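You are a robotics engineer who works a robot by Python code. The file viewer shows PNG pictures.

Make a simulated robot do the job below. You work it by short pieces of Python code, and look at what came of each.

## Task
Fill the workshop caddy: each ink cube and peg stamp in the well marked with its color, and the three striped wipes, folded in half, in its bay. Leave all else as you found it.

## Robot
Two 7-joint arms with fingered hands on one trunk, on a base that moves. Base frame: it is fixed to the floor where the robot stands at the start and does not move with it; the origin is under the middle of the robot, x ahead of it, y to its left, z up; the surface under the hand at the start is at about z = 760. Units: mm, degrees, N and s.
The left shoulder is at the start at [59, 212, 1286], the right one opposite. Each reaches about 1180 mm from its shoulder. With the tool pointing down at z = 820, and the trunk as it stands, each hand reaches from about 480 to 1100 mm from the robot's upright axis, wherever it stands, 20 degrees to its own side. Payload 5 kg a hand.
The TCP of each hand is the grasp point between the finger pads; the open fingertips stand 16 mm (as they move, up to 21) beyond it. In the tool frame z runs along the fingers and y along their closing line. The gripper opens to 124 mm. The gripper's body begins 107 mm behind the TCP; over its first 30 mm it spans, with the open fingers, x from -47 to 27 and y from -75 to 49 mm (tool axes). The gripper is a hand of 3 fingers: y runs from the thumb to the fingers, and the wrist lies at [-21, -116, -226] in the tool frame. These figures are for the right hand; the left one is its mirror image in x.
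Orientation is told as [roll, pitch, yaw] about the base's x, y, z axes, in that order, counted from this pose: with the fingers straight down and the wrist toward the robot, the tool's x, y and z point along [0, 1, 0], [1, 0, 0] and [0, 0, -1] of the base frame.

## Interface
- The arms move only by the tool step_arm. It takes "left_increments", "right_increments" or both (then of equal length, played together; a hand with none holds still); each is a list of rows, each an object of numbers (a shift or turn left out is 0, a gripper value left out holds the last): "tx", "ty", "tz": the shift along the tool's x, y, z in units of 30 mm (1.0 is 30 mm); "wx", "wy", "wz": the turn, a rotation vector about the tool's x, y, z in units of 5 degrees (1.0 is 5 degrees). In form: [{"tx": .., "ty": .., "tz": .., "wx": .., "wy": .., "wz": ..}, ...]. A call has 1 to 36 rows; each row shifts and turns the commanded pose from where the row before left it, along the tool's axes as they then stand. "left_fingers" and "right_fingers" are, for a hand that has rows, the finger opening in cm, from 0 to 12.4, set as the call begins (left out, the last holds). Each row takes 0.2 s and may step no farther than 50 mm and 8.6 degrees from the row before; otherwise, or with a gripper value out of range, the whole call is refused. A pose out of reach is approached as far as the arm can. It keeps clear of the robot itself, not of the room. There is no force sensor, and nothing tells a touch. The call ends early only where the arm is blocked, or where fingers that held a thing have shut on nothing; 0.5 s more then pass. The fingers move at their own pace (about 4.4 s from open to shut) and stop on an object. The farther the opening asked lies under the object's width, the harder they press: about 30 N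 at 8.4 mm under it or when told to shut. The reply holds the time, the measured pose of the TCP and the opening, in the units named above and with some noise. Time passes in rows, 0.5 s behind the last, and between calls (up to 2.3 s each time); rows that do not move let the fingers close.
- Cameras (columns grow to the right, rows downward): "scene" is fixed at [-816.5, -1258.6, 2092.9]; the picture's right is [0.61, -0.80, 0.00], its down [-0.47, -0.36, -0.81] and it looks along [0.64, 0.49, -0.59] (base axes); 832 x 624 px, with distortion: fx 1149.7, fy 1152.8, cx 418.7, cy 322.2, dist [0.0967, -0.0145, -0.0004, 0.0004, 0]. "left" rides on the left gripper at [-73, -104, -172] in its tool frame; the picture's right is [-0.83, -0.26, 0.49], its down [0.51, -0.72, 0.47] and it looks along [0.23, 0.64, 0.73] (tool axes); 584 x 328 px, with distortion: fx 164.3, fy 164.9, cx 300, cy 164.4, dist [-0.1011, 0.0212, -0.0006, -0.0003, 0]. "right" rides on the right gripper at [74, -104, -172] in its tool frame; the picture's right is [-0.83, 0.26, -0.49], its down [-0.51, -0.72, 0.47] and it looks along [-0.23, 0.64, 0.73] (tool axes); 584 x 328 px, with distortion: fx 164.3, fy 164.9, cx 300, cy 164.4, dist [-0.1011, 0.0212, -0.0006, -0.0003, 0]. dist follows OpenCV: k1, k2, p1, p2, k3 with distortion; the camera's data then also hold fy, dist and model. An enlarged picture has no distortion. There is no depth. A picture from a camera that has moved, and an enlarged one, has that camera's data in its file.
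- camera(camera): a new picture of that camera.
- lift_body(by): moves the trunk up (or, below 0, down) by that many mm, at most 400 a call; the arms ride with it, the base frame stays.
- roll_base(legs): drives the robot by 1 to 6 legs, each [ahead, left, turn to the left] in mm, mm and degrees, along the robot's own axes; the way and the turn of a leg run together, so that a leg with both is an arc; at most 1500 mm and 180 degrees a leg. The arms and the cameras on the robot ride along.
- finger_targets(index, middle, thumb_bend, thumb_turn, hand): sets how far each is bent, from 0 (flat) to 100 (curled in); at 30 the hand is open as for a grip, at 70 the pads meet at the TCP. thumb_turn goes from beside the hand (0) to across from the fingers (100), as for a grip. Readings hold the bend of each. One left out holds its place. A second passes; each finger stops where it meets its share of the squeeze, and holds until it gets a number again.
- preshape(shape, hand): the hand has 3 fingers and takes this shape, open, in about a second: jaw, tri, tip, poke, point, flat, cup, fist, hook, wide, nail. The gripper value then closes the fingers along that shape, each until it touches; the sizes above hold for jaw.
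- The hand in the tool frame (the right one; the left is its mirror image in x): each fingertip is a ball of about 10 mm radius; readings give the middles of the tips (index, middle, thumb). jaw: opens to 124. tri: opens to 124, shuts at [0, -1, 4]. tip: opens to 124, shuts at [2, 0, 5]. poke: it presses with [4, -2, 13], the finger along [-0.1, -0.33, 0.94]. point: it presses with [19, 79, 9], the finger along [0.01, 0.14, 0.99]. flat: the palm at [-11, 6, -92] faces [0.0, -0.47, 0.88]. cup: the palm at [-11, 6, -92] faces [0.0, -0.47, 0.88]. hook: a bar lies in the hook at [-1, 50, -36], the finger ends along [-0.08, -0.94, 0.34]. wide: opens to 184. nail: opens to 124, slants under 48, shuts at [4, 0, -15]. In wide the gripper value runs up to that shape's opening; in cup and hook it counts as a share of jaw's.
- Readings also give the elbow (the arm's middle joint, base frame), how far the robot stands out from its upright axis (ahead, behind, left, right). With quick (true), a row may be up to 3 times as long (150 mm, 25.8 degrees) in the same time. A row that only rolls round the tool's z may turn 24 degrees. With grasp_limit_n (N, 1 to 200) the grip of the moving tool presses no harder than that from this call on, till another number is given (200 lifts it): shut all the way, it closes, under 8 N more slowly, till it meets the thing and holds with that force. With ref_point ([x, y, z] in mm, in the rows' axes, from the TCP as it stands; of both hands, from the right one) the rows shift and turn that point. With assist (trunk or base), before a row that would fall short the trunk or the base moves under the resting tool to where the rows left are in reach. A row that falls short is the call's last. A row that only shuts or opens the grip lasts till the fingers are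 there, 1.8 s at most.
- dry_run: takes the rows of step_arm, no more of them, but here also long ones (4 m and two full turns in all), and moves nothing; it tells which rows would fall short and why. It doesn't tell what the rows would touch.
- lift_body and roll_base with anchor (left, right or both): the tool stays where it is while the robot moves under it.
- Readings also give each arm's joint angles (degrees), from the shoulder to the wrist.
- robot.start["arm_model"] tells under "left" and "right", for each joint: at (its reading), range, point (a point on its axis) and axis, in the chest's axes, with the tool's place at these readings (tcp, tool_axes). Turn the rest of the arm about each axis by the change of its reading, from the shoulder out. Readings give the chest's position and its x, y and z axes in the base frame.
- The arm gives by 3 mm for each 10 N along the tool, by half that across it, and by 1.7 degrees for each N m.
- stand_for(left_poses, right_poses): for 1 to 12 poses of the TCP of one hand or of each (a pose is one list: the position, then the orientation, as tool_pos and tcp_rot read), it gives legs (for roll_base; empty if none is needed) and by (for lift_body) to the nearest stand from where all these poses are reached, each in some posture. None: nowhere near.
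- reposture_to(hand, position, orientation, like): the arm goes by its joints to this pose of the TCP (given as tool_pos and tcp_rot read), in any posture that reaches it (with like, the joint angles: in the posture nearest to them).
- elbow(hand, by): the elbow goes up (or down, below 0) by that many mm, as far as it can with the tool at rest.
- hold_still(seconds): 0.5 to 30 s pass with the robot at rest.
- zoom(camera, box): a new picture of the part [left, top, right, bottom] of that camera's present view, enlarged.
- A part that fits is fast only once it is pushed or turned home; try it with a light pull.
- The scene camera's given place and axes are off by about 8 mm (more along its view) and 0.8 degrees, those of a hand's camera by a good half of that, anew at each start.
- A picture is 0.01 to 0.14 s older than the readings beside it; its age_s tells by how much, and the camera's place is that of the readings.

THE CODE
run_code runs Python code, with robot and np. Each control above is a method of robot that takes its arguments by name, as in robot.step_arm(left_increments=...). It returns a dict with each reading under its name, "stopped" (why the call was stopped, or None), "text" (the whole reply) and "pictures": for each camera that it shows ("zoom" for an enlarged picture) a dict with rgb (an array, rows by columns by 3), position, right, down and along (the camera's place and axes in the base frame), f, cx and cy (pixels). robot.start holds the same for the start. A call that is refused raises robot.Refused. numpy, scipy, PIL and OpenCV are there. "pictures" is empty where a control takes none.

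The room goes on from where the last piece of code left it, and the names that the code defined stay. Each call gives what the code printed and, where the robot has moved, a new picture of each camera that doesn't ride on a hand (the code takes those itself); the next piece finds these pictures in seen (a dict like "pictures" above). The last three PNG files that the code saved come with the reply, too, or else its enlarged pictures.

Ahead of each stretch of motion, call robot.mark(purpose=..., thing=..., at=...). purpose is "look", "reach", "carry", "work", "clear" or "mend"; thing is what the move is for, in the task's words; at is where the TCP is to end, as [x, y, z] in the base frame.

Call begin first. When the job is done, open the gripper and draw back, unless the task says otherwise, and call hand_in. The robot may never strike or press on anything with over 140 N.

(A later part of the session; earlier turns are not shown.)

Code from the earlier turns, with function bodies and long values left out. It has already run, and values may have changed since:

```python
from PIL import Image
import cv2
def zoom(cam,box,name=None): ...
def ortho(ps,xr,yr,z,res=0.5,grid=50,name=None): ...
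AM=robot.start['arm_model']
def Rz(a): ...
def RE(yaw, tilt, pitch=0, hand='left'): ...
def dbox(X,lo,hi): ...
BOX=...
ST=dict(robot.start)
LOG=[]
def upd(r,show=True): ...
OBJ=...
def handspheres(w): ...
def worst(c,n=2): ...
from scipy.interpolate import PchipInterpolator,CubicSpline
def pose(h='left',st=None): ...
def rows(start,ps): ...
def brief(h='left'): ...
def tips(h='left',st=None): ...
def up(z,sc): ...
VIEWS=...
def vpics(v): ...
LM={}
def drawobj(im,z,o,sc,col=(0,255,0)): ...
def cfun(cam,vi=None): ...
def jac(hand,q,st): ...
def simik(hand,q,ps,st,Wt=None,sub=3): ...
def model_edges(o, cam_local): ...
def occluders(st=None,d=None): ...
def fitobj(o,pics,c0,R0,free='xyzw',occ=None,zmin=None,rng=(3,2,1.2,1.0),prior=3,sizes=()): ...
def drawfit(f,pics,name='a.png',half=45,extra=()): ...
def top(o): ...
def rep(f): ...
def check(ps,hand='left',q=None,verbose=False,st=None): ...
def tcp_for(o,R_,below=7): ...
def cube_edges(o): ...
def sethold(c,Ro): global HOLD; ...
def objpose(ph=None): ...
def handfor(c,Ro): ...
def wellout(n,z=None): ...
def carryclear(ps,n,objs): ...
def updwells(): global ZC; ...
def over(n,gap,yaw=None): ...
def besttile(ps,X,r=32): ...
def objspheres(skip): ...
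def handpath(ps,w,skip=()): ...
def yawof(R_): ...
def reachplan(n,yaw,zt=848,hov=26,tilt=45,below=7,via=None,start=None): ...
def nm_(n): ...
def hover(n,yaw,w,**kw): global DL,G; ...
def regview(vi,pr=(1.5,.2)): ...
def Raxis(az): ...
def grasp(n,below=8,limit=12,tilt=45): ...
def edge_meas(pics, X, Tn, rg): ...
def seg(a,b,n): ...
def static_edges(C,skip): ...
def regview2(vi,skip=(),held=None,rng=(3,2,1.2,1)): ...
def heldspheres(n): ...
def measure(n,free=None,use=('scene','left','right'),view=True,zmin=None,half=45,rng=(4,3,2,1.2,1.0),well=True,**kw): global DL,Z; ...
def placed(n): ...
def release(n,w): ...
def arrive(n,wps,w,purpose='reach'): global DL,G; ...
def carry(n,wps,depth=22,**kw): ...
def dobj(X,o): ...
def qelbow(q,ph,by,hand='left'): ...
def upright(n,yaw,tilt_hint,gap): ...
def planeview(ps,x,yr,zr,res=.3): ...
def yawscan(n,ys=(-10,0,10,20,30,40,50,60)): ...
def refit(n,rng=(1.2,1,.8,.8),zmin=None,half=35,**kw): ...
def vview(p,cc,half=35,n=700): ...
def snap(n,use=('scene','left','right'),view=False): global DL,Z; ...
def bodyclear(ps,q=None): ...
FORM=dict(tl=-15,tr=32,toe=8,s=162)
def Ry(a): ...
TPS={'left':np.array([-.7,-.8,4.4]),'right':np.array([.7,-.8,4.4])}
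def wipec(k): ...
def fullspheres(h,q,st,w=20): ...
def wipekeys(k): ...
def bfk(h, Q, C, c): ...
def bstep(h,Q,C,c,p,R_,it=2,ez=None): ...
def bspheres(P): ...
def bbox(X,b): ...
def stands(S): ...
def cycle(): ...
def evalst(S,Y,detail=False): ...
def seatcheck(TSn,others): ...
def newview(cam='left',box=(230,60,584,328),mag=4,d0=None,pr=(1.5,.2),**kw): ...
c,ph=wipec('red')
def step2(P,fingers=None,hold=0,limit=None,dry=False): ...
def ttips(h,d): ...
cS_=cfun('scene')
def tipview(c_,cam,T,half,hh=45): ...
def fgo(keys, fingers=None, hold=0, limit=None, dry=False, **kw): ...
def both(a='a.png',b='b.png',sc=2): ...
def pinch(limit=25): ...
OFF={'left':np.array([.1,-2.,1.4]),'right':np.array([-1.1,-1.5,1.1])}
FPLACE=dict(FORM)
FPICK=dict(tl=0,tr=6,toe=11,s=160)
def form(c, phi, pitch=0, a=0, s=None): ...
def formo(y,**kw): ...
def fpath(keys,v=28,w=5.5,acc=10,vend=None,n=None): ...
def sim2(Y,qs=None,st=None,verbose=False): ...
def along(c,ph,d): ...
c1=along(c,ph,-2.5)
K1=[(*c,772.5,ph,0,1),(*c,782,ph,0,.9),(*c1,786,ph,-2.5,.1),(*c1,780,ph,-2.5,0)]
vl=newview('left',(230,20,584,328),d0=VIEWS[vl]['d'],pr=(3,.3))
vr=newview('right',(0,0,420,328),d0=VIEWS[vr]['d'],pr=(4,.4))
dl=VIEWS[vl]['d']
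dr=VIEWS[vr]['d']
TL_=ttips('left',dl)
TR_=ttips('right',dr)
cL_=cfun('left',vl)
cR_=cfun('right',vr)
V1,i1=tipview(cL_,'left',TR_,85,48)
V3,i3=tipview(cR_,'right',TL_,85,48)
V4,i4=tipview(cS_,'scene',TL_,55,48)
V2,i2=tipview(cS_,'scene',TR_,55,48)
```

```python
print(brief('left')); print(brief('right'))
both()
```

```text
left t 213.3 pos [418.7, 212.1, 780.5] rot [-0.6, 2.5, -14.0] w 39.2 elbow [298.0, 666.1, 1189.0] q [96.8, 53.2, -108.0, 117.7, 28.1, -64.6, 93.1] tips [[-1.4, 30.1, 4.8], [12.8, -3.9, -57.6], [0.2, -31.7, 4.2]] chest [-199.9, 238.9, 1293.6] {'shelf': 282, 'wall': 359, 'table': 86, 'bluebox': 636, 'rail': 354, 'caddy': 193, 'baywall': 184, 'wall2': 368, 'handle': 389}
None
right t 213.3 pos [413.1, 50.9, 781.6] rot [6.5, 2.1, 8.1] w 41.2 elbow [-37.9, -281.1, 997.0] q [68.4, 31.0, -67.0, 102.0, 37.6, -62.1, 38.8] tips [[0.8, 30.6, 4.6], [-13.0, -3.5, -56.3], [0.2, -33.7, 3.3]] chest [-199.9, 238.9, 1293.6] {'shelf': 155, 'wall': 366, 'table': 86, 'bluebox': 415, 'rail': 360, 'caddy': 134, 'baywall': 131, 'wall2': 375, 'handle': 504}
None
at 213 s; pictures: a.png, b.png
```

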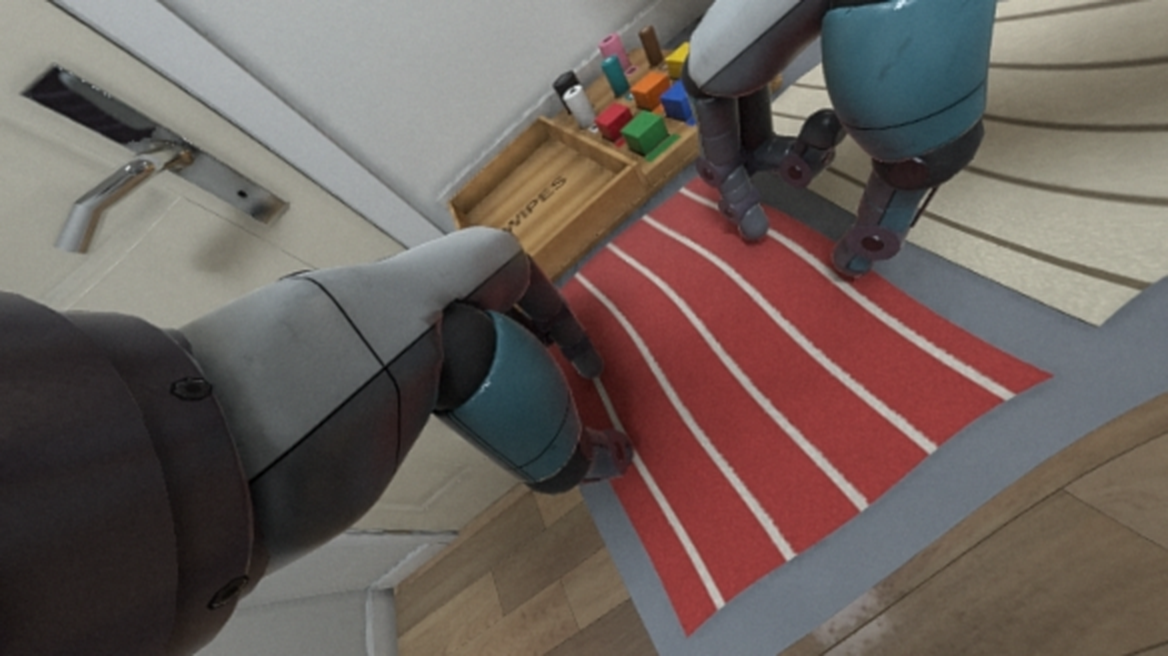

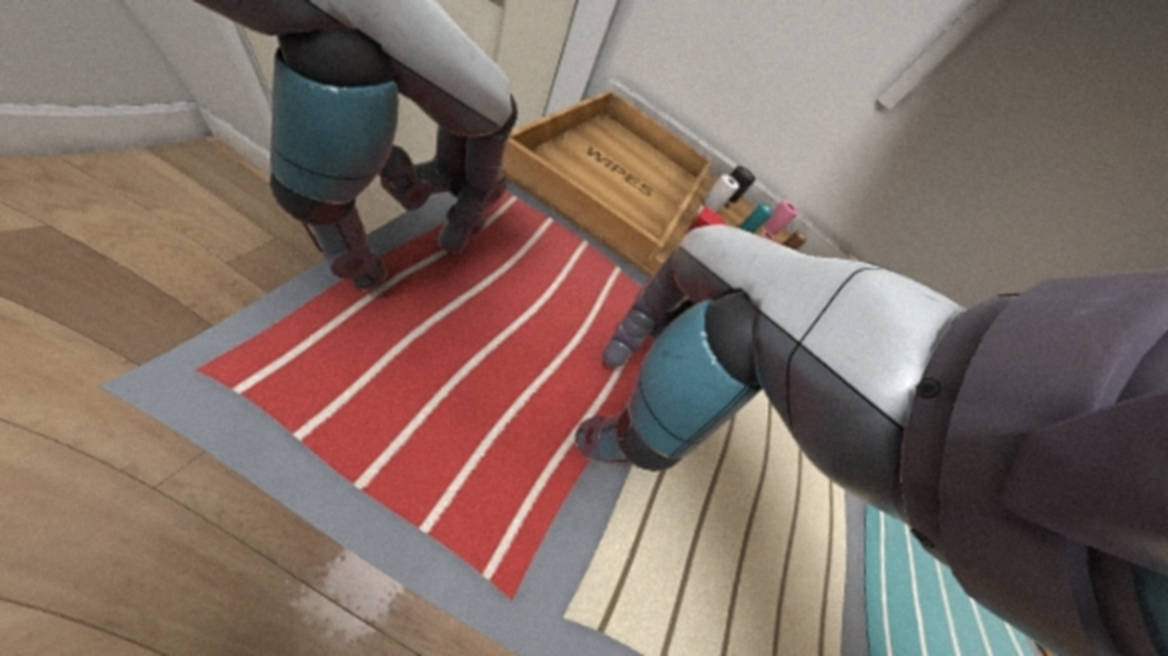

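```python
c,ph=wipec('red'); c1=along(c,ph,-2.5)
robot.mark(purpose='mend',thing='red striped wipe',at=[float(c1[0]),float(c1[1]+80),768.])
K0=(*c1,778.5,ph,-2.5,0);K1=(*c1,768,ph,-2.5,0)
r=fgo([K0,K1],v=5,acc=3)
print(r['stopped'])
for h in('left','right'): print(h,tips(h)[[0,2]].round(1), ST[h+'_tcp_rot'])
print([k for k in ST])
zoom('left',(330,60,470,165),'a.png');zoom('right',(130,70,270,175),'b.png')
```

```text
left err [ 0.25 -0.41  3.94] pos [419.7, 212.1, 774.9] w 41.4 elbow [297.9, 665.0, 1184.1] q [96.0, 52.9, -107.9, 117.1, 26.9, -64.3, 93.6] tips [[-1.4, 30.1, 4.8], [0.2, -31.7, 4.2]]
right err [ 0.97 -0.08  4.95] pos [413.8, 50.6, 776.1] w 42.4 elbow [-40.1, -278.9, 994.0] q [67.8, 31.0, -67.1, 101.6, 36.6, -61.2, 38.8] tips [[0.8, 30.6, 4.6], [0.0, -31.8, 3.2]]
None
left [[448.4 203.5 769.1]
 [388.9 219.9 771.8]] [-0.6, 1.9, -14.0]
right [[443.8  56.2 770.8]
 [382.2  46.5 773.8]] [6.3, 1.5, 8.1]
['stopped', 'text', 'clock', 'left_tool_pos', 'left_tcp_rot', 'left_width', 'left_shape', 'left_bend', 'left_fingertips', 'left_joint angles', 'left_elbow', 'right_tool_pos', 'right_tcp_rot', 'right_width', 'right_shape', 'right_bend', 'right_fingertips', 'right_joint angles', 'right_elbow', 'trunk travel left (down, up)', 'robot x, y, heading', 'stands out', 'chest position', 'chest axes', 'pictures', 'arm_model', "left joints allow a turn about the tool's z of", "right joints allow a turn about the tool's z of"]
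at 214 s; pictures: scene, a.png, b.png
```

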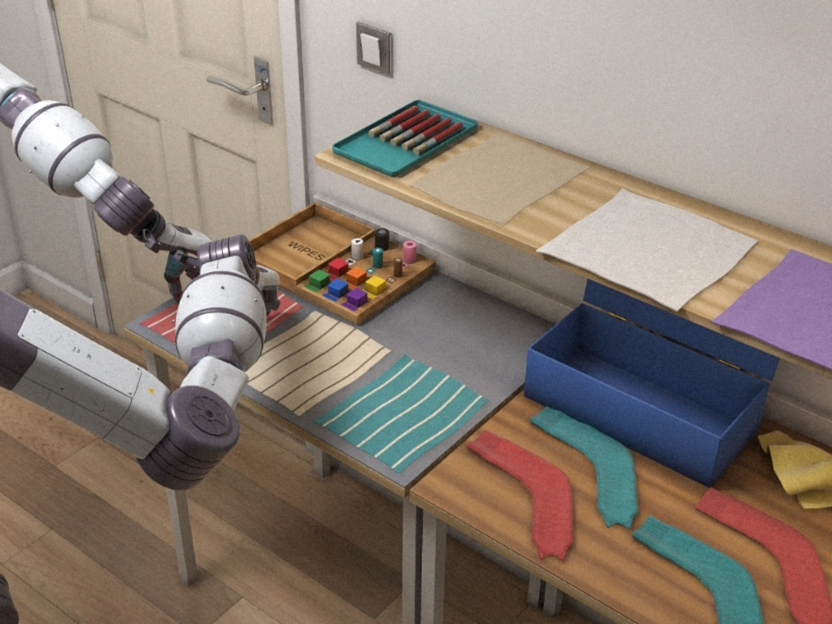

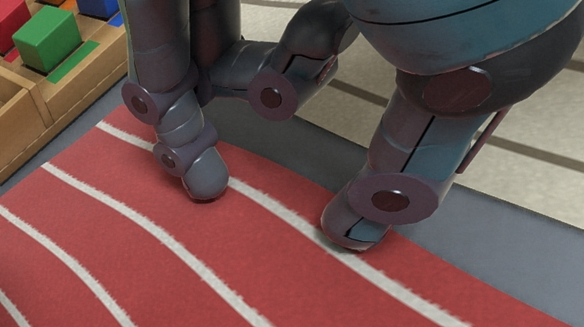

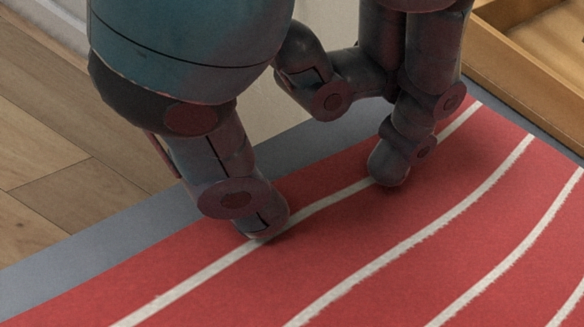

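```python
def cmdrows(keys_from,Y_,fingers=None,limit=None,hold=0):
    # rows relative to the commanded (pressed) pose
    a={}
    for h in('left','right'):
        a[h+'_increments']=rows(formo(np.array(keys_from,float))[h],[formo(np.array(y,float))[h] for y in Y_])+[{'tx':0}]*hold
        if fingers is not None: a[h+'_fingers']=fingers
    if limit: a['grasp_limit_n']=limit
    return a
print(r['text'])
```

```text
clock: 214.5
left_tool_pos: [419.7, 212.1, 774.9]
left_tcp_rot: [-0.6, 1.9, -14.0]
left_width: 41.4
left_shape: tip
left_bend: [56.0, 93.0, 57.0, 100.0]
left_fingertips: [[-1.4, 30.1, 4.8], [12.8, -3.9, -57.6], [0.2, -31.7, 4.2]]
left_joint angles: [96.0, 52.9, -107.9, 117.1, 26.9, -64.3, 93.6]
left_elbow: [297.9, 665.0, 1184.1]
right_tool_pos: [413.8, 50.6, 776.1]
right_tcp_rot: [6.3, 1.5, 8.1]
right_width: 42.4
right_shape: tip
right_bend: [56.0, 93.0, 56.0, 100.0]
right_fingertips: [[0.8, 30.6, 4.6], [-13.0, -3.5, -56.3], [0.0, -31.8, 3.2]]
right_joint angles: [67.8, 31.0, -67.1, 101.6, 36.6, -61.2, 38.8]
right_elbow: [-40.1, -278.9, 994.0]
left joints allow a turn about the tool's z of: [60.0, -100.0]
right joints allow a turn about the tool's z of: [80.0, -200.0]
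trunk travel left (down, up): [-476.0, 87.0]
robot x, y, heading: [-235.2, 250.8, -20.7]
stands out: [750.0, 260.0, 660.0, 520.0]
chest position: [-201.2, 239.6, 1293.9]
chest axes: [[0.8641, -0.3227, -0.3863], [0.3499, 0.9368, 0.0], [0.3619, -0.1352, 0.9224]]
at 214 s; pictures: none, as the robot has not moved
```

```python
Y_=[(*along(c1,ph,-d),768,ph,-2.5,0) for d in(2.5,5,7.5,10,12.5,14.5,16)]
r=upd(robot.step_arm(**cmdrows(K1,Y_,0,25,hold=2)))
for h in('left','right'): print(h,ST[h+'_tool_pos'],ST[h+'_width'],ST[h+'_bend'],ST[h+'_fingertips'][::2],tips(h)[[0,2]].round(1))
zoom('left',(330,60,470,165),'a.png');zoom('right',(130,70,270,175),'b.png')
```

```text
left [404.3, 212.4, 774.5] 0.0 [67.0, 94.0, 70.0, 100.0] [[-2.7, 7.1, 5.6], [1.3, -6.2, 3.7]] [[410.3 208.  768.7]
 [398.5 215.1 771. ]]
right [397.0, 50.8, 776.4] 36.0 [47.0, 93.0, 72.0, 100.0] [[-0.8, 44.0, 4.7], [0.5, -13.2, 6.1]] [[440.5  56.5 770.3]
 [383.6  50.1 770.8]]
at 217 s; pictures: scene, a.png, b.png
```

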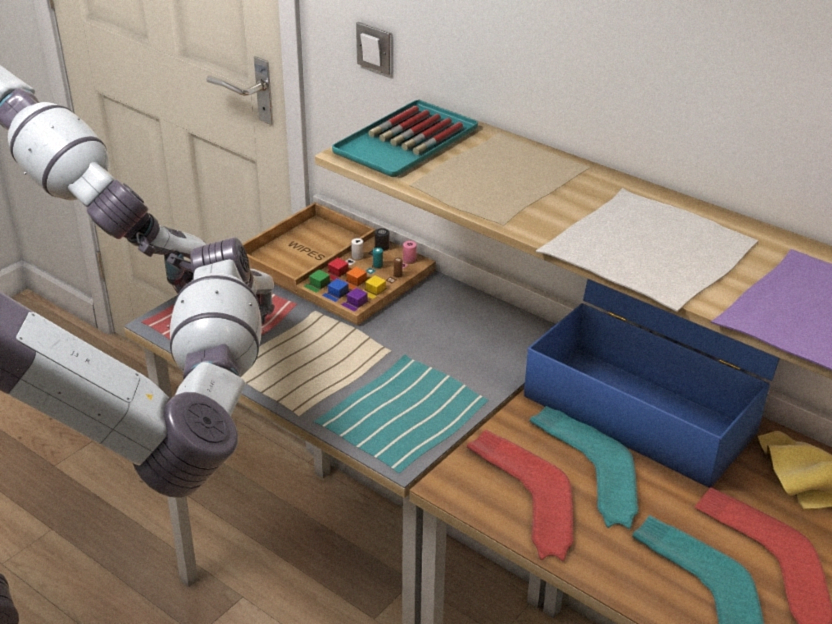

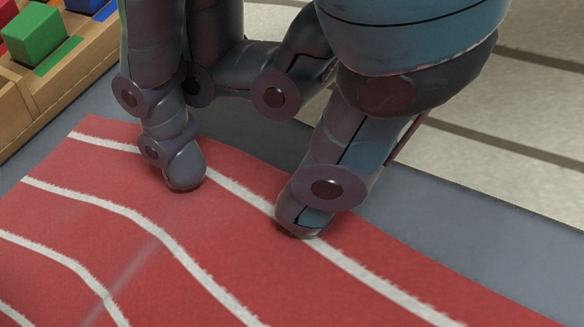

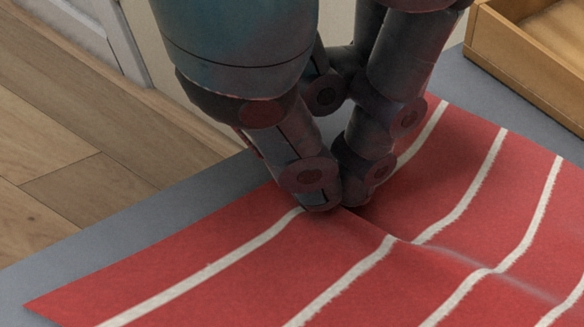

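```python
both()
zoom('right',(170,110,240,163),'c.png')
```

```text
at 217 s; pictures: a.png, b.png, c.png
```

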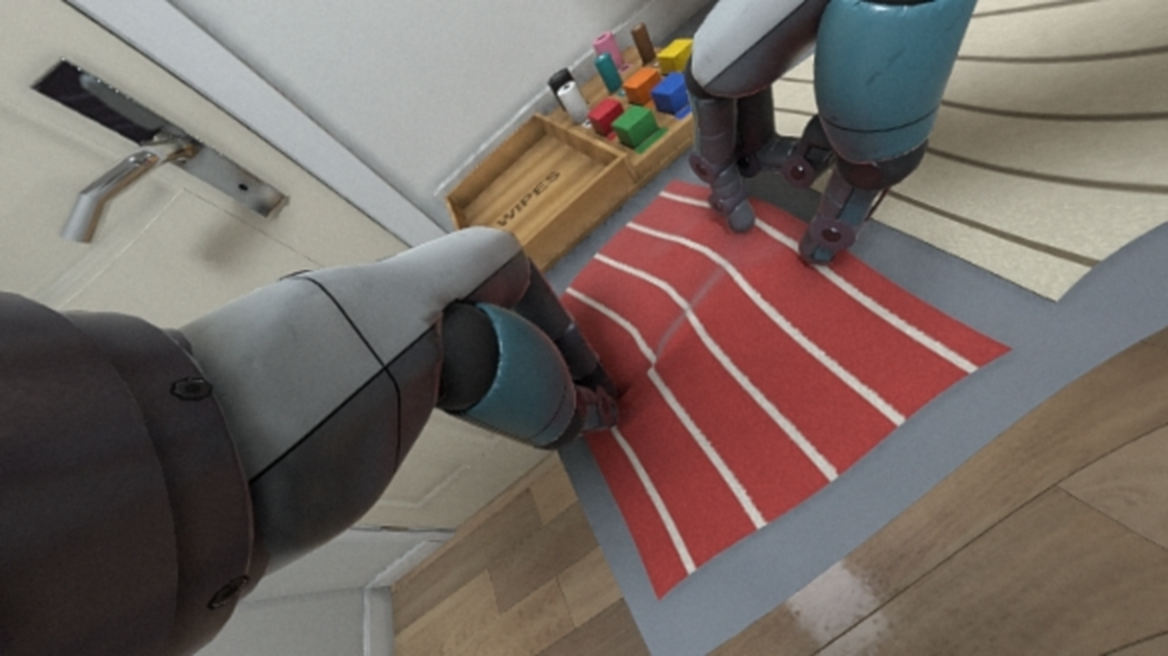

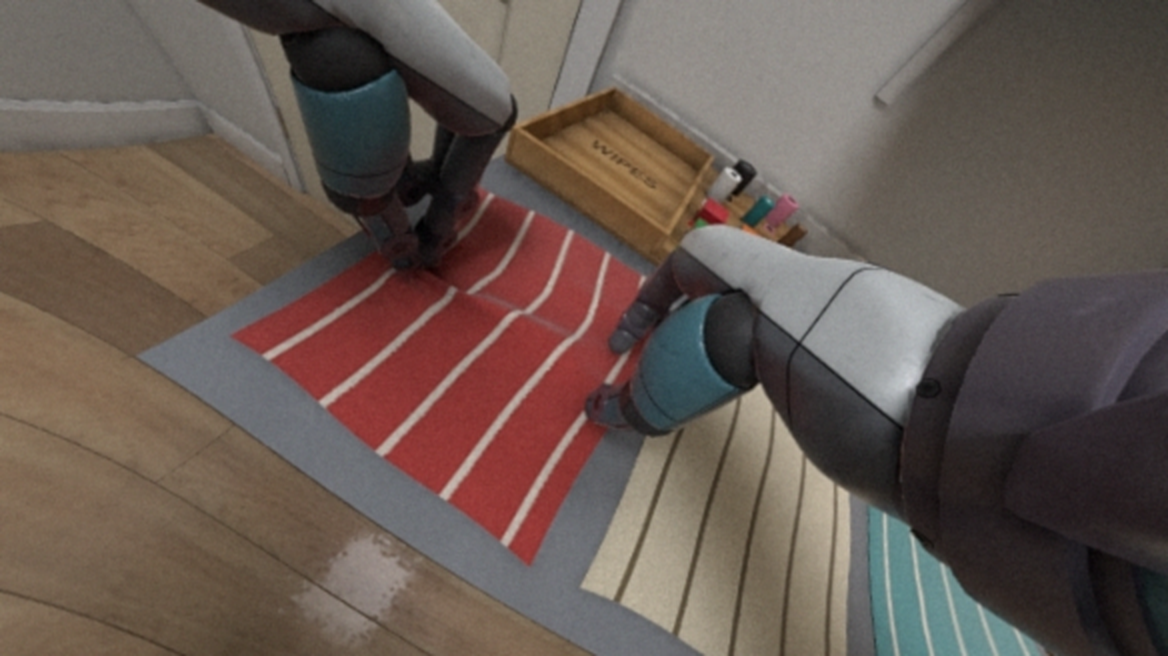

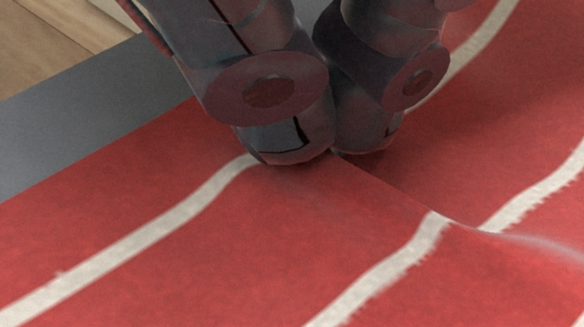

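```python
p,R_=pose('right')
r=upd(robot.step_arm(right_increments=rows((p,R_),[(p+[0,0,0.8],R_),(p+[0,0,1.5],R_)])+[{'tx':0}]*5,right_fingers=0,grasp_limit_n=200))
for h in('left','right'): print(h,ST[h+'_tool_pos'],ST[h+'_width'],ST[h+'_bend'],ST[h+'_fingertips'][::2],tips(h)[[0,2]].round(1))
zoom('left',(330,60,470,165),'a.png');zoom('right',(130,70,270,175),'b.png')
```

```text
left [404.5, 212.9, 774.5] 0.0 [67.0, 100.0, 70.0, 100.0] [[-3.9, 6.8, 5.4], [1.1, -4.7, 3.3]] [[409.9 207.5 768.9]
 [400.1 215.1 771.4]]
right [397.3, 51.1, 775.6] 13.6 [60.0, 99.0, 70.0, 100.0] [[2.6, 25.1, 3.9], [2.7, 14.4, -3.0]] [[421.6  57.6 771.1]
 [411.3  55.5 778.4]]
at 219 s; pictures: scene, a.png, b.png
```

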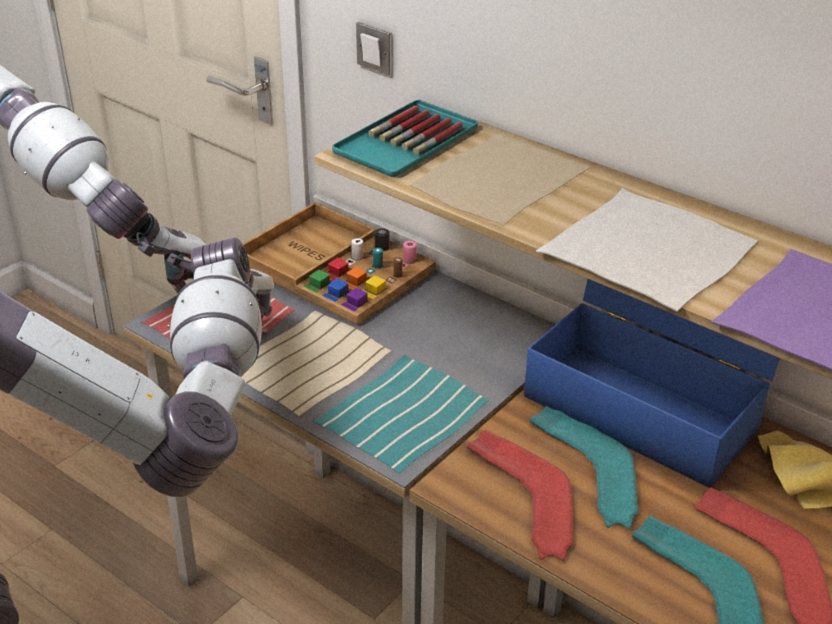

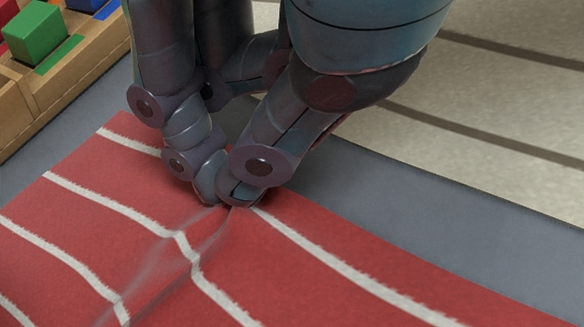

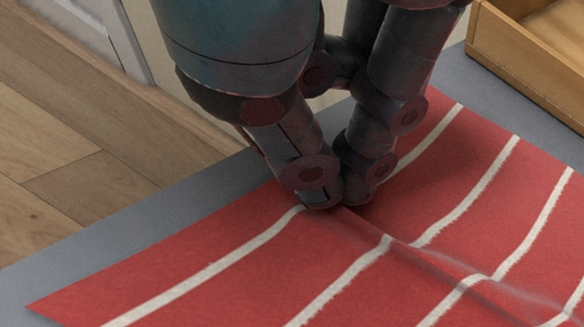

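```python
c2=along(c1,ph,-16)
robot.mark(purpose='carry',thing='red striped wipe',at=[681.,205.,797.])
Kc=(*c2,768,ph,-2.5,0)
Y_=[(*c2,z,ph,-2.5,0) for z in(771,775,781,790,800,808,812)]
r=upd(robot.step_arm(**cmdrows(Kc,Y_)))
for h in('left','right'): print(h,ST[h+'_tool_pos'],ST[h+'_width'],ST[h+'_bend'],ST[h+'_fingertips'][::2],tips(h)[[0,2]].round(1))
both()
```

```text
STOPPED: stopped in row 7 (right hand): the held thing left the tool; the commanded pose is now the measured one
left [403.4, 212.9, 815.8] 0.0 [67.0, 96.0, 70.0, 100.0] [[-3.8, 6.7, 4.7], [1.2, -9.9, 4.5]] [[408.8 207.6 810.9]
 [393.9 216.5 811.7]]
right [396.3, 51.7, 816.6] 4.0 [63.0, 93.0, 70.0, 100.0] [[1.6, 17.2, 5.6], [-0.4, -5.4, 4.3]] [[412.8  56.3 810.5]
 [390.8  51.  812.5]]
at 221 s; pictures: scene, a.png, b.png
```

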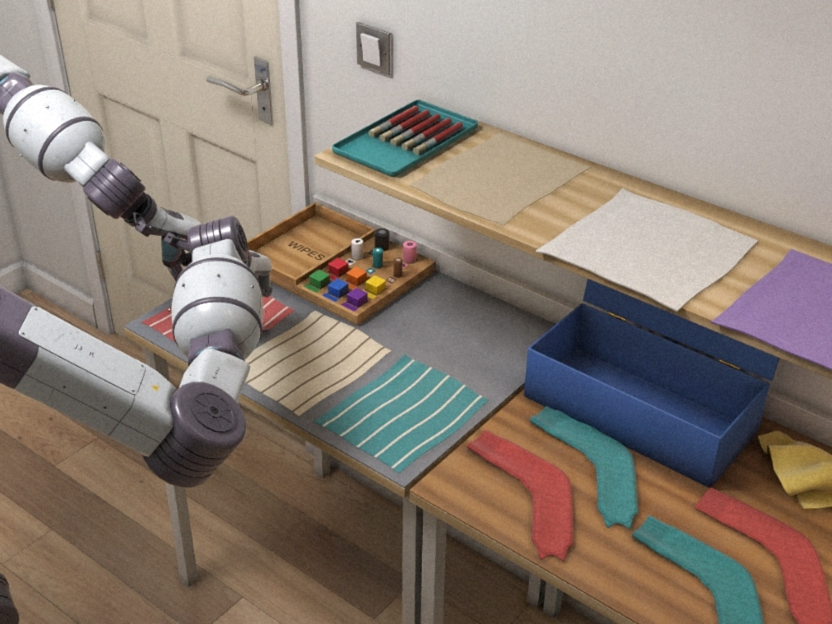

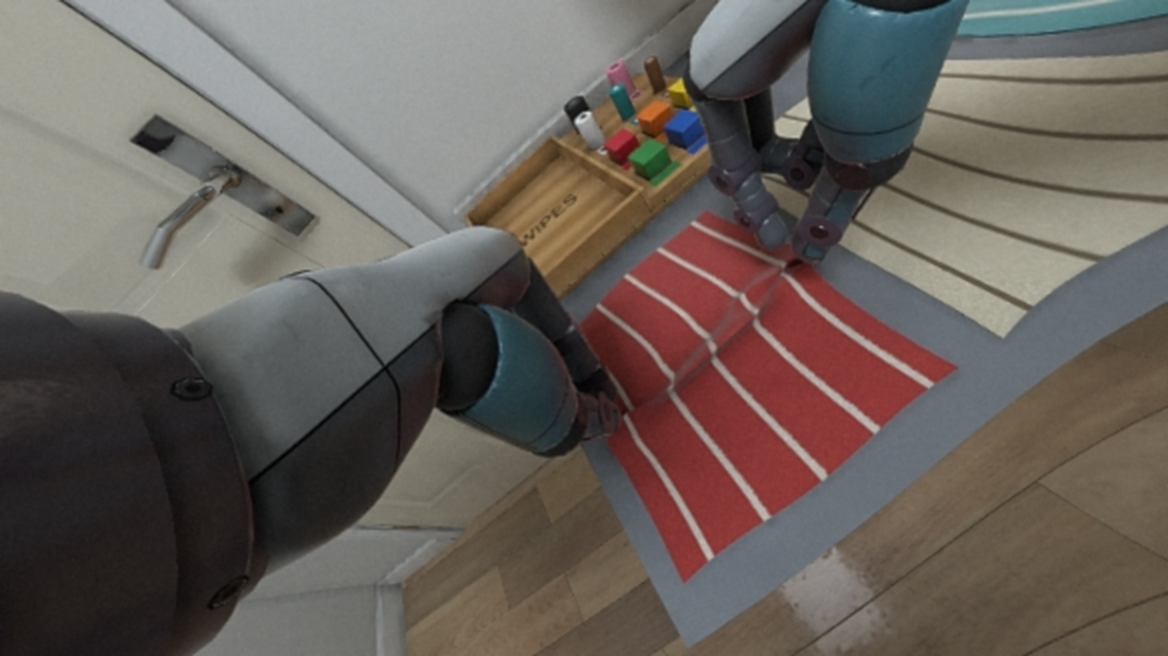

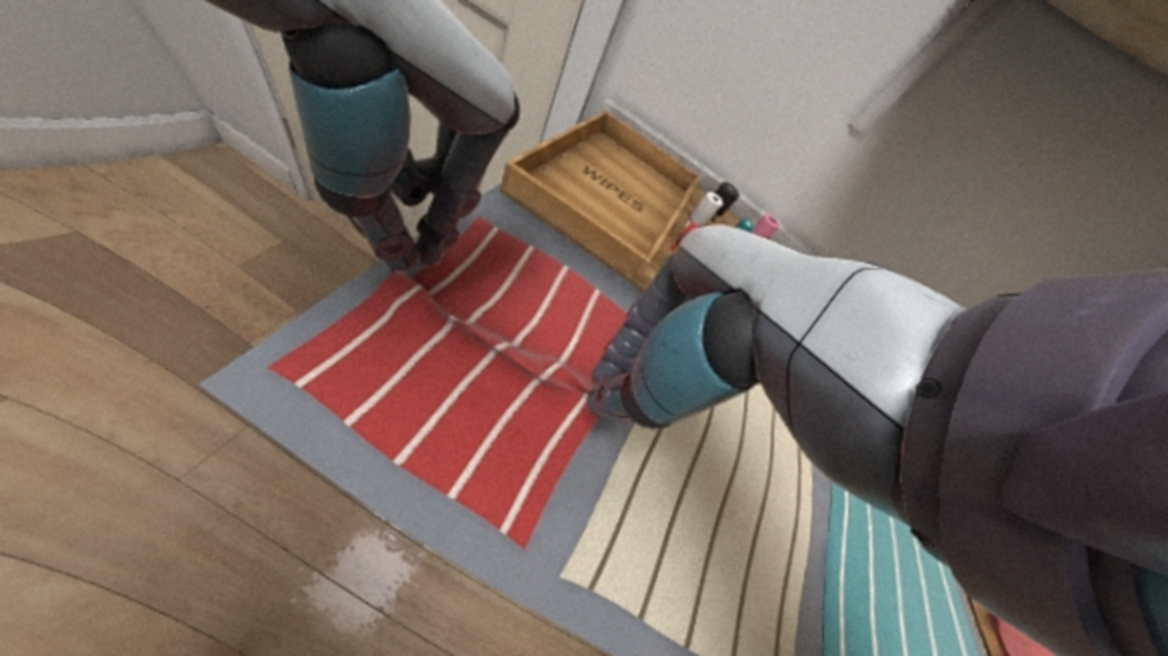

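```python
zoom('left',(290,100,430,220),'a.png');zoom('right',(180,100,330,220),'b.png')
```

```text
at 221 s; pictures: a.png, b.png
```

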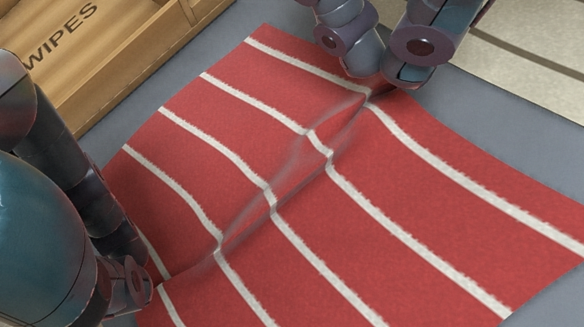

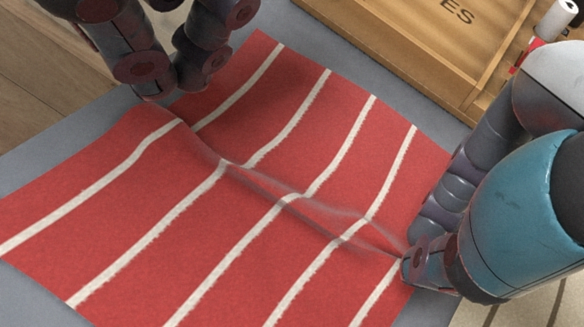

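```python
import collections
print(collections.Counter((l['grp'],l['live']) for l in LM.values()))
print([(n,l['X'].round(0).tolist()) for n,l in LM.items() if l['grp']=='wipe'][:80])
print(VIEWS[60]['d'],VIEWS[61]['d'])
```

```text
Counter({('wipe', True): 33, ('cad', True): 15, ('peg', False): 5})
[('cw_fl', [538.0, 1.0, 762.0]), ('cw_fr', [530.0, -197.0, 761.0]), ('rw_fr', [535.0, 30.0, 761.0]), ('rw_fl', [544.0, 228.0, 761.0]), ('tw_fl', [534.0, -227.0, 761.0]), ('tw_fr', [524.0, -424.0, 761.0]), ('tw_nl', [288.0, -214.0, 761.0]), ('tw_nr', [278.0, -413.0, 761.0]), ('w0', [544.0, 206.0, 761.0]), ('w1', [546.0, 166.0, 761.0]), ('w2', [548.0, 127.0, 761.0]), ('w3', [542.0, 87.0, 761.0]), ('w4', [536.0, 47.0, 761.0]), ('w5', [539.0, -21.0, 761.0]), ('w6', [541.0, -61.0, 761.0]), ('w7', [542.0, -100.0, 761.0]), ('w8', [537.0, -140.0, 761.0]), ('w9', [530.0, -180.0, 761.0]), ('w10', [534.0, -248.0, 761.0]), ('w11', [536.0, -288.0, 761.0]), ('w12', [537.0, -328.0, 761.0]), ('w13', [531.0, -367.0, 762.0]), ('w14', [525.0, -406.0, 761.0]), ('w15', [299.0, 240.0, 761.0]), ('w16', [290.0, 42.0, 761.0]), ('w17', [293.0, 12.0, 761.0]), ('w18', [283.0, -185.0, 761.0]), ('w19', [298.0, 178.0, 761.0]), ('w20', [295.0, 98.0, 761.0]), ('w21', [292.0, -49.0, 761.0]), ('w22', [288.0, -129.0, 761.0]), ('w23', [287.0, -276.0, 761.0]), ('w24', [283.0, -356.0, 761.0])]
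[ 0.38 -2.63  1.51 -0.03 -0.03 -0.03] [-0.87 -1.61  1.8  -0.03 -0.08 -0.04]
at 221 s; pictures: none, as the robot has not moved
```

```python
for n in ['rw_fr','rw_fl','w0','w1','w2','w3','w4','w15','w16','w19','w20']: LM[n]['live']=False
vl=newview('left',(210,20,584,328),d0=VIEWS[60]['d']);vr=newview('right',(100,30,480,328),d0=VIEWS[61]['d'])
PL,PR=vpics(VIEWS[vl]),vpics(VIEWS[vr])
oa=ortho(PL,(270,560),(10,255),761.3,.4,20,'a.png');ob=ortho(PR,(270,560),(10,255),761.3,.4,20,'b.png')
print(PL[-1]['position'],PR[-1]['position'])
```

```text
view 62 left matches 3 rms 0.47 d [ 0.51 -2.24  1.18 -0.1  -0.01 -0.05]
view 63 right matches 2 rms 0.25 d [-0.64 -1.55  0.7  -0.04  0.03  0.03]
[297.46 165.51 989.89] [ 285.98   91.48 1000.59]
at 221 s; pictures: a.png, b.png
```

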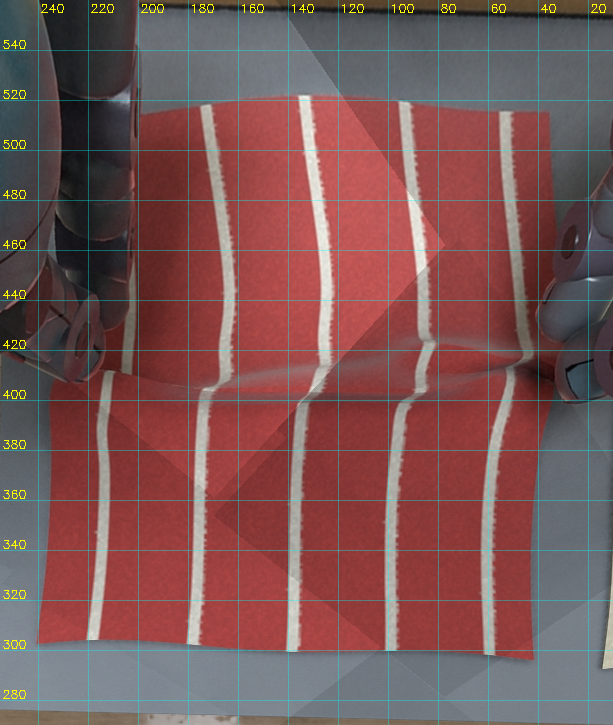

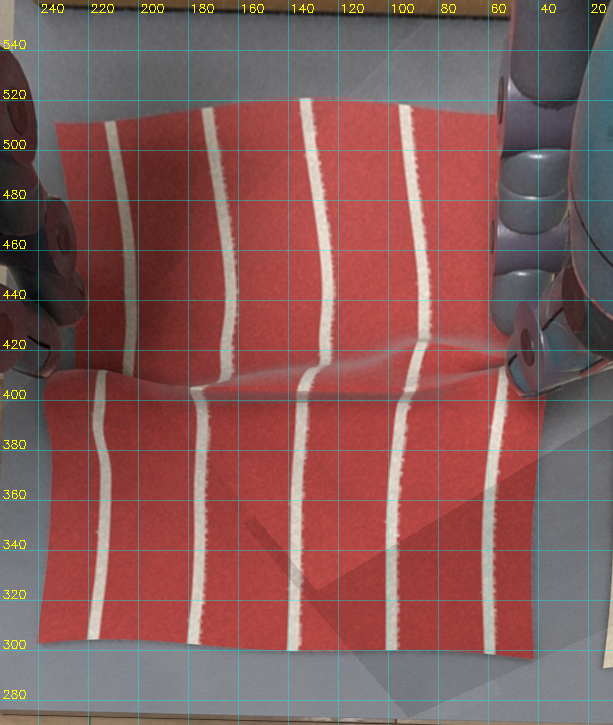

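```python
import matplotlib
```

```text
Traceback (most recent call last):
  File "code103", line 2, in <module>
    import matplotlib
ModuleNotFoundError: No module named 'matplotlib'
at 221 s; pictures: none, as the robot has not moved
```

```python
def stripes(P,xr,yr,res=.25,z=761.3,kind='red'):
    o=ortho(P,xr,yr,z,res,0).astype(float)
    g=o[...,1]/(o[...,0]+1)
    m=(g>.78)&(o[...,0]>95)&(o[...,0]>=o[...,2]+3) if kind=='red' else None
    pts=[]
    for r_ in range(0,m.shape[0],2):
        d=np.diff(np.r_[0,m[r_].astype(int),0]);a=np.where(d>0)[0];b=np.where(d<0)[0]
        for i,j in zip(a,b):
            if 2.5<(j-i)*res<9: pts.append((xr[1]-r_*res,yr[1]-(i+j-1)/2*res,z))
    return np.array(pts)
def stereo_prof(PL,PR,xr,yr,ys):
    A,B=stripes(PL,xr,yr),stripes(PR,xr,yr);ca,cb=PL[-1]['position'],PR[-1]['position'];out=[]
    for y0 in ys:
        a=A[abs(A[:,1]-y0)<16];b=B[abs(B[:,1]-y0)<16];o=[]
        if len(a)==0 or len(b)==0: out.append(np.zeros((0,3)));continue
        vb=b-cb;vb/=np.linalg.norm(vb,axis=1)[:,None]
        for p in a:
            va=p-ca;va/=np.linalg.norm(va);n=np.cross(cb-ca,va);n/=np.linalg.norm(n);e=abs(vb@n)*250;k=e.argmin()
            if e[k]<.4:
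                t=np.linalg.lstsq(np.c_[va,-vb[k]],cb-ca,rcond=None)[0];o.append(ca+t[0]*va)
        out.append(np.array(o))
    return out
pr_=stereo_prof(PL,PR,(290,530),(20,245),[212,171,132,93,54])
im=np.full((5*150,1250,3),255,np.uint8)
for i,o in enumerate(pr_):
    y0=150*i+125;cv2.line(im,(0,y0),(1250,y0),(180,180,180),1)
    for dz in(5,10,15,20): cv2.line(im,(0,y0-5*dz),(1250,y0-5*dz),(230,230,230),1)
    for x in range(300,540,20): cv2.line(im,((x-285)*5,y0-110),((x-285)*5,y0+5),(230,230,230),1);cv2.putText(im,str(x),((x-285)*5-12,y0+18),0,.4,(0,0,0),1)
    for p in o: cv2.circle(im,(int((p[0]-285)*5),int(y0-(p[2]-760)*5)),1,(200,0,0),-1)
Image.fromarray(im).save('a.png')
zoom('right',(185,125,255,165),'b.png');zoom('left',(340,120,410,175),'c.png')
```

```text
at 221 s; pictures: a.png, b.png, c.png
```

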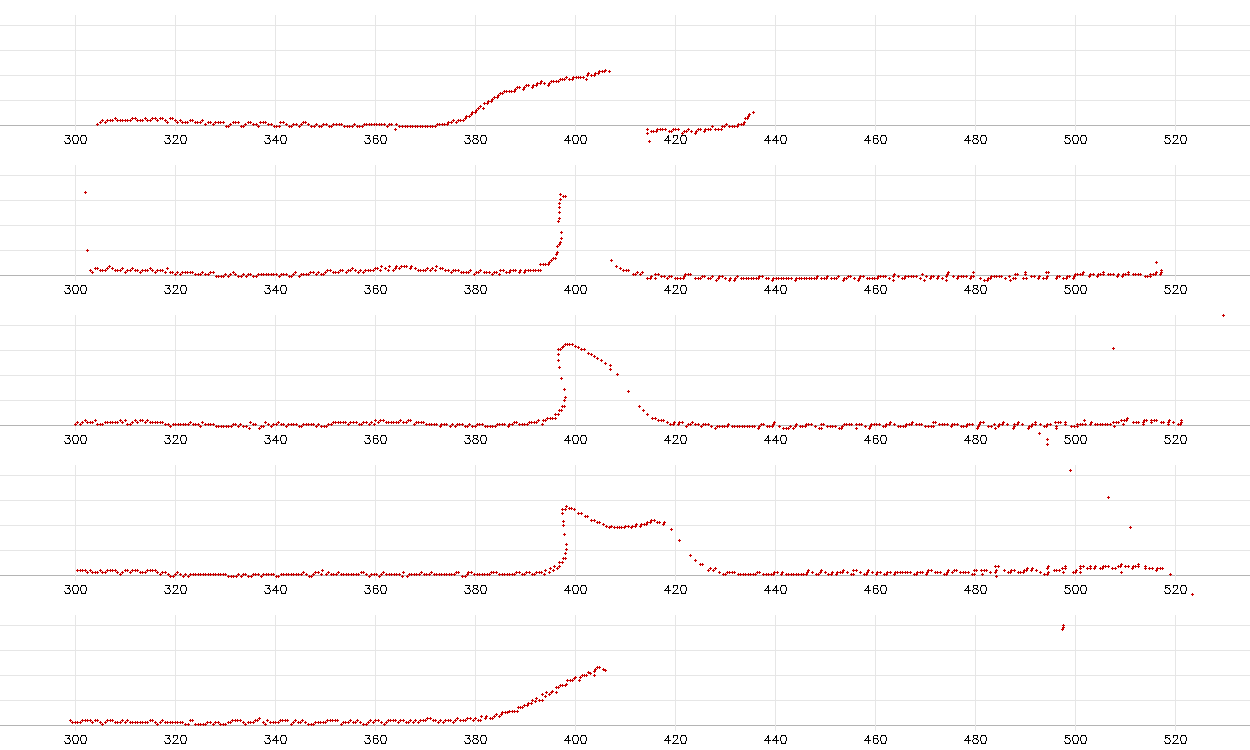

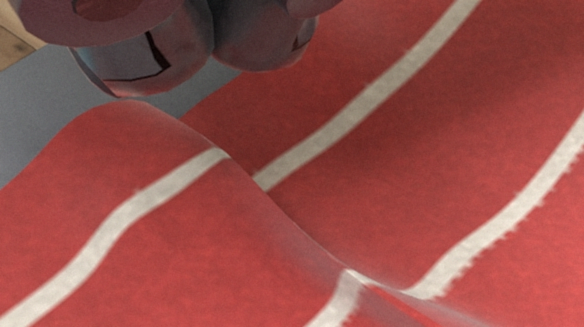

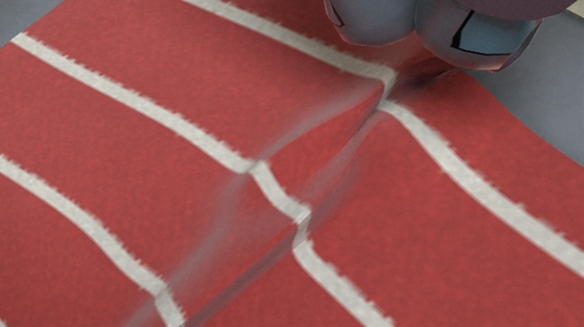

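```python
print(FPICK,FPLACE,TPS,OFF)
for L_ in LOG[-10:]:
    if 'left_tool_pos' not in L_: continue
    s='t %.1f '%L_['clock']
    for h in('left','right'):
        p,R_=pose(h,L_);T=np.array(L_[h+'_fingertips'])[[0,2]];W=p+T@R_.T
        yax=R_[:,1]
        s+='\n   %s z %.1f rot %s slope %.2f w %.1f bend %s tipsT %s tipz %s'%(h,p[2],L_[h+'_tcp_rot'],np.degrees(np.arcsin(yax[2])),L_[h+'_width'],L_[h+'_bend'],T.tolist(),W[:,2].round(1))
    print(s)
for k in [(*c1,768,ph,-2.5,0)]:
    f=formo(np.array(k));print({h:(f[h][0].round(1),np.round(np.degrees(np.arcsin(f[h][1][2,1])),2)) for h in f})
```

```text
{'tl': 0, 'tr': 6, 'toe': 11, 's': 160} {'tl': -19, 'tr': 38, 'toe': 6, 's': 162} {'left': array([-0.7, -0.8,  4.4]), 'right': array([ 0.7, -0.8,  4.4])} {'left': array([ 0.1, -2. ,  1.4]), 'right': array([-1.1, -1.5,  1.1])}
t 194.5 
   left z 844.7 rot [18.9, 0.2, -8.6] slope -0.20 w 40.8 bend [57.0, 93.0, 57.0, 100.0] tipsT [[-1.1, 28.5, 4.5], [-0.8, -30.3, 2.9]] tipz [840.  841.8]
   right z 995.4 rot [-0.3, -0.2, -20.5] slope 0.20 w 116.0 bend [31.0, 92.0, 30.0, 97.0] tipsT [[1.2, 70.3, 2.6], [-0.3, -71.7, 1.8]] tipz [993.  993.4]
t 200.3 
   left z 844.1 rot [18.9, 0.2, -8.6] slope -0.20 w 40.8 bend [57.0, 93.0, 57.0, 100.0] tipsT [[-1.1, 28.5, 4.5], [-0.8, -30.3, 2.9]] tipz [839.4 841.2]
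   right z 885.4 rot [38.0, 0.1, 2.9] slope -0.10 w 116.0 bend [31.0, 93.0, 30.0, 97.0] tipsT [[0.5, 71.0, 3.2], [-0.3, -71.7, 1.8]] tipz [883.1 883.9]
t 205.2 
   left z 795.6 rot [19.3, -0.2, -9.1] slope 0.20 w 40.8 bend [57.0, 93.0, 57.0, 100.0] tipsT [[-1.1, 28.5, 4.5], [-0.8, -30.3, 2.9]] tipz [791.1 792.5]
   right z 793.5 rot [38.0, 0.1, 3.4] slope -0.10 w 37.6 bend [56.0, 93.0, 58.0, 100.0] tipsT [[0.7, 29.0, 5.2], [0.1, -30.9, 3.8]] tipz [789.8 790.6]
t 207.0 
   left z 775.3 rot [18.9, -0.2, -8.7] slope 0.20 w 39.2 bend [57.0, 93.0, 57.0, 100.0] tipsT [[-1.1, 28.5, 4.5], [-0.8, -30.3, 2.9]] tipz [770.8 772.2]
   right z 774.8 rot [38.1, 0.2, 3.4] slope -0.20 w 41.2 bend [56.0, 93.0, 56.0, 100.0] tipsT [[0.7, 29.0, 5.2], [0.4, -32.2, 2.5]] tipz [771.  773.2]
t 210.7 
   left z 775.1 rot [19.0, -0.1, -8.5] slope 0.10 w 0.0 bend [69.0, 97.0, 70.0, 100.0] tipsT [[-4.6, 3.6, 5.6], [1.2, -9.8, 4.1]] tipz [768.3 771.6]
   right z 773.5 rot [38.1, 0.2, 3.4] slope -0.20 w 0.4 bend [70.0, 100.0, 69.0, 100.0] tipsT [[4.5, 6.8, 5.5], [2.7, -9.7, 3.1]] tipz [771.9 772.8]
t 213.3 
   left z 780.5 rot [-0.6, 2.5, -14.0] slope -2.50 w 39.2 bend [56.0, 93.0, 57.0, 100.0] tipsT [[-1.4, 30.1, 4.8], [0.2, -31.7, 4.2]] tipz [774.4 777.7]
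   right z 781.6 rot [6.5, 2.1, 8.1] slope -2.10 w 41.2 bend [55.0, 93.0, 57.0, 100.0] tipsT [[0.8, 30.6, 4.6], [0.2, -33.7, 3.3]] tipz [776.  779.6]
t 214.5 
   left z 774.9 rot [-0.6, 1.9, -14.0] slope -1.90 w 41.4 bend [56.0, 93.0, 57.0, 100.0] tipsT [[-1.4, 30.1, 4.8], [0.2, -31.7, 4.2]] tipz [769.1 771.8]
   right z 776.1 rot [6.3, 1.5, 8.1] slope -1.50 w 42.4 bend [56.0, 93.0, 56.0, 100.0] tipsT [[0.8, 30.6, 4.6], [0.0, -31.8, 3.2]] tipz [770.8 773.8]
t 216.8 
   left z 774.5 rot [-0.7, 2.0, -14.0] slope -2.00 w 0.0 bend [67.0, 94.0, 70.0, 100.0] tipsT [[-2.7, 7.1, 5.6], [1.3, -6.2, 3.7]] tipz [768.7 771. ]
   right z 776.4 rot [6.3, 1.7, 7.9] slope -1.70 w 36.0 bend [47.0, 93.0, 72.0, 100.0] tipsT [[-0.8, 44.0, 4.7], [0.5, -13.2, 6.1]] tipz [770.3 770.8]
t 218.7 
   left z 774.5 rot [-0.6, 2.1, -14.0] slope -2.10 w 0.0 bend [67.0, 100.0, 70.0, 100.0] tipsT [[-3.9, 6.8, 5.4], [1.1, -4.7, 3.3]] tipz [768.9 771.4]
   right z 775.6 rot [6.3, 2.0, 8.0] slope -2.00 w 13.6 bend [60.0, 99.0, 70.0, 100.0] tipsT [[2.6, 25.1, 3.9], [2.7, 14.4, -3.0]] tipz [771.1 778.4]
t 220.5 
   left z 815.8 rot [-0.6, 2.4, -14.0] slope -2.40 w 0.0 bend [67.0, 96.0, 70.0, 100.0] tipsT [[-3.8, 6.7, 4.7], [1.2, -9.9, 4.5]] tipz [810.9 811.7]
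   right z 816.6 rot [6.3, 2.3, 8.1] slope -2.30 w 4.0 bend [63.0, 93.0, 70.0, 100.0] tipsT [[1.6, 17.2, 5.6], [-0.4, -5.4, 4.3]] tipz [810.5 812.5]
{'left': (array([419.5, 212.5, 771. ]), np.float64(-2.45)), 'right': (array([412.8,  50.7, 771.2]), np.float64(-2.45))}
at 221 s; pictures: none, as the robot has not moved
```

```python
for h in('left','right'):
    D=np.array([[*L_[h+'_fingertips'][0],*L_[h+'_fingertips'][2]] for L_ in LOG if L_.get(h+'_shape')=='tip'])
    D=np.unique(D,axis=0)
    for nm,o in(('index',0),('thumb',3)):
        y=abs(D[:,o+1]);s=''
        for lo,hi in((0,14),(14,22),(22,28),(28,36),(36,50),(50,80)):
            m=(y>=lo)&(y<hi)
            if m.sum(): s+=' | y%.0f n%d x%.1f z%.1f'%(y[m].mean(),m.sum(),D[m,o].mean(),np.median(D[m,o+2]))
        print(h,nm,s)
F0=dict(FPICK)
for tl,tr,toe in[(0,6,11),(-6,12,4),(-8,12,2),(-8,14,0),(-10,10,0),(-6,10,0),(-10,16,0),(-4,10,5)]:
    FPICK.update(tl=tl,tr=tr,toe=toe)
    out=[]
    for k in('red',):
        Y=fpath([(*c2,812,ph,-2.5,0),(407,132,775,ph,0,0)])
        print((tl,tr,toe),sim2(Y)[0])
FPICK.update(F0)
print(handspheres(20).round(0))
```

```text
left index  | y8 n5 x-3.5 z5.4 | y19 n16 x-2.3 z5.1 | y25 n12 x-1.8 z5.1 | y31 n19 x-1.0 z4.8 | y67 n1 x-0.4 z5.6
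left thumb  | y8 n4 x1.2 z3.9 | y21 n10 x-0.4 z3.5 | y25 n17 x-0.3 z3.3 | y31 n20 x-0.2 z3.5 | y36 n1 x-0.7 z4.1 | y73 n1 x-0.3 z2.0
right index  | y7 n1 x4.5 z5.5 | y17 n1 x1.6 z5.6 | y25 n1 x2.6 z3.9 | y30 n4 x0.8 z4.9 | y44 n1 x-0.8 z4.7 | y71 n2 x0.8 z2.9
right thumb  | y9 n3 x0.9 z4.3 | y14 n1 x2.7 z-3.0 | y32 n4 x0.2 z3.2 | y72 n2 x-0.3 z1.8
(0, 6, 11) [('l-j4', 22), ('mutual', 27), ('r-j4', 38), ('r-table', 82), ('l-table', 83), ('r-pegs', 115)]
(-6, 12, 4) [('mutual', 5), ('l-j4', 23), ('r-j4', 37), ('r-table', 78), ('l-table', 83), ('r-pegs', 116)]
(-8, 12, 2) [('mutual', -5), ('l-j4', 24), ('r-j4', 37), ('r-table', 78), ('l-table', 83), ('r-pegs', 117)]
(-8, 14, 0) [('mutual', -5), ('l-j4', 24), ('r-j4', 37), ('r-table', 77), ('l-table', 83), ('r-pegs', 118)]
(-10, 10, 0) [('mutual', -18), ('l-j4', 25), ('r-j4', 36), ('r-table', 80), ('l-table', 83), ('r-pegs', 118)]
(-6, 10, 0) [('mutual', -15), ('l-j4', 24), ('r-j4', 36), ('r-table', 80), ('l-table', 83), ('r-pegs', 118)]
(-10, 16, 0) [('mutual', -2), ('l-j4', 25), ('r-j4', 37), ('r-table', 76), ('l-table', 83), ('r-pegs', 118)]
(-4, 10, 5) [('mutual', 7), ('l-j4', 23), ('r-j4', 37), ('r-table', 80), ('l-table', 83), ('r-pegs', 116)]
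[[  -1.  -20.    5.   10.]
 [  -1.  -24.   -5.   12.]
 [  -0.  -27.  -15.   13.]
 [   0.  -31.  -25.   15.]
 [   0.  -31.  -25.   15.]
 [   0.  -33.  -38.   16.]
 [   0.  -36.  -52.   16.]
 [   0.  -38.  -65.   17.]
 [   0.  -38.  -65.   17.]
 [   0.  -40.  -78.   20.]
 [   0.  -43.  -92.   22.]
 [   0.  -45. -105.   25.]
 [  -1.   20.    5.   10.]
 [  -2.   23.   -3.   11.]
 [  -2.   27.  -12.   13.]
 [  -3.   30.  -20.   14.]
 [  -3.   30.  -20.   14.]
 [  -4.   33.  -28.   14.]
 [  -5.   35.  -37.   15.]
 [  -6.   38.  -45.   15.]
 [  -6.   38.  -45.   15.]
 [  -7.   39.  -58.   15.]
 [  -9.   41.  -72.   16.]
 [ -10.   42.  -85.   16.]
 [  13.   -4.  -51.   11.]
 [  13.    3.  -48.   12.]
 [  14.   11.  -45.   13.]
 [  14.   18.  -42.   14.]
 [  14.   18.  -42.   14.]
 [  15.   26.  -46.   14.]
 [  15.   34.  -51.   14.]
 [  16.   42.  -55.   14.]
 [  16.   42.  -55.   14.]
 [  17.   42.  -67.   15.]
 [  17.   42.  -78.   15.]
 [  18.   42.  -90.   16.]]
at 221 s; pictures: none, as the robot has not moved
```

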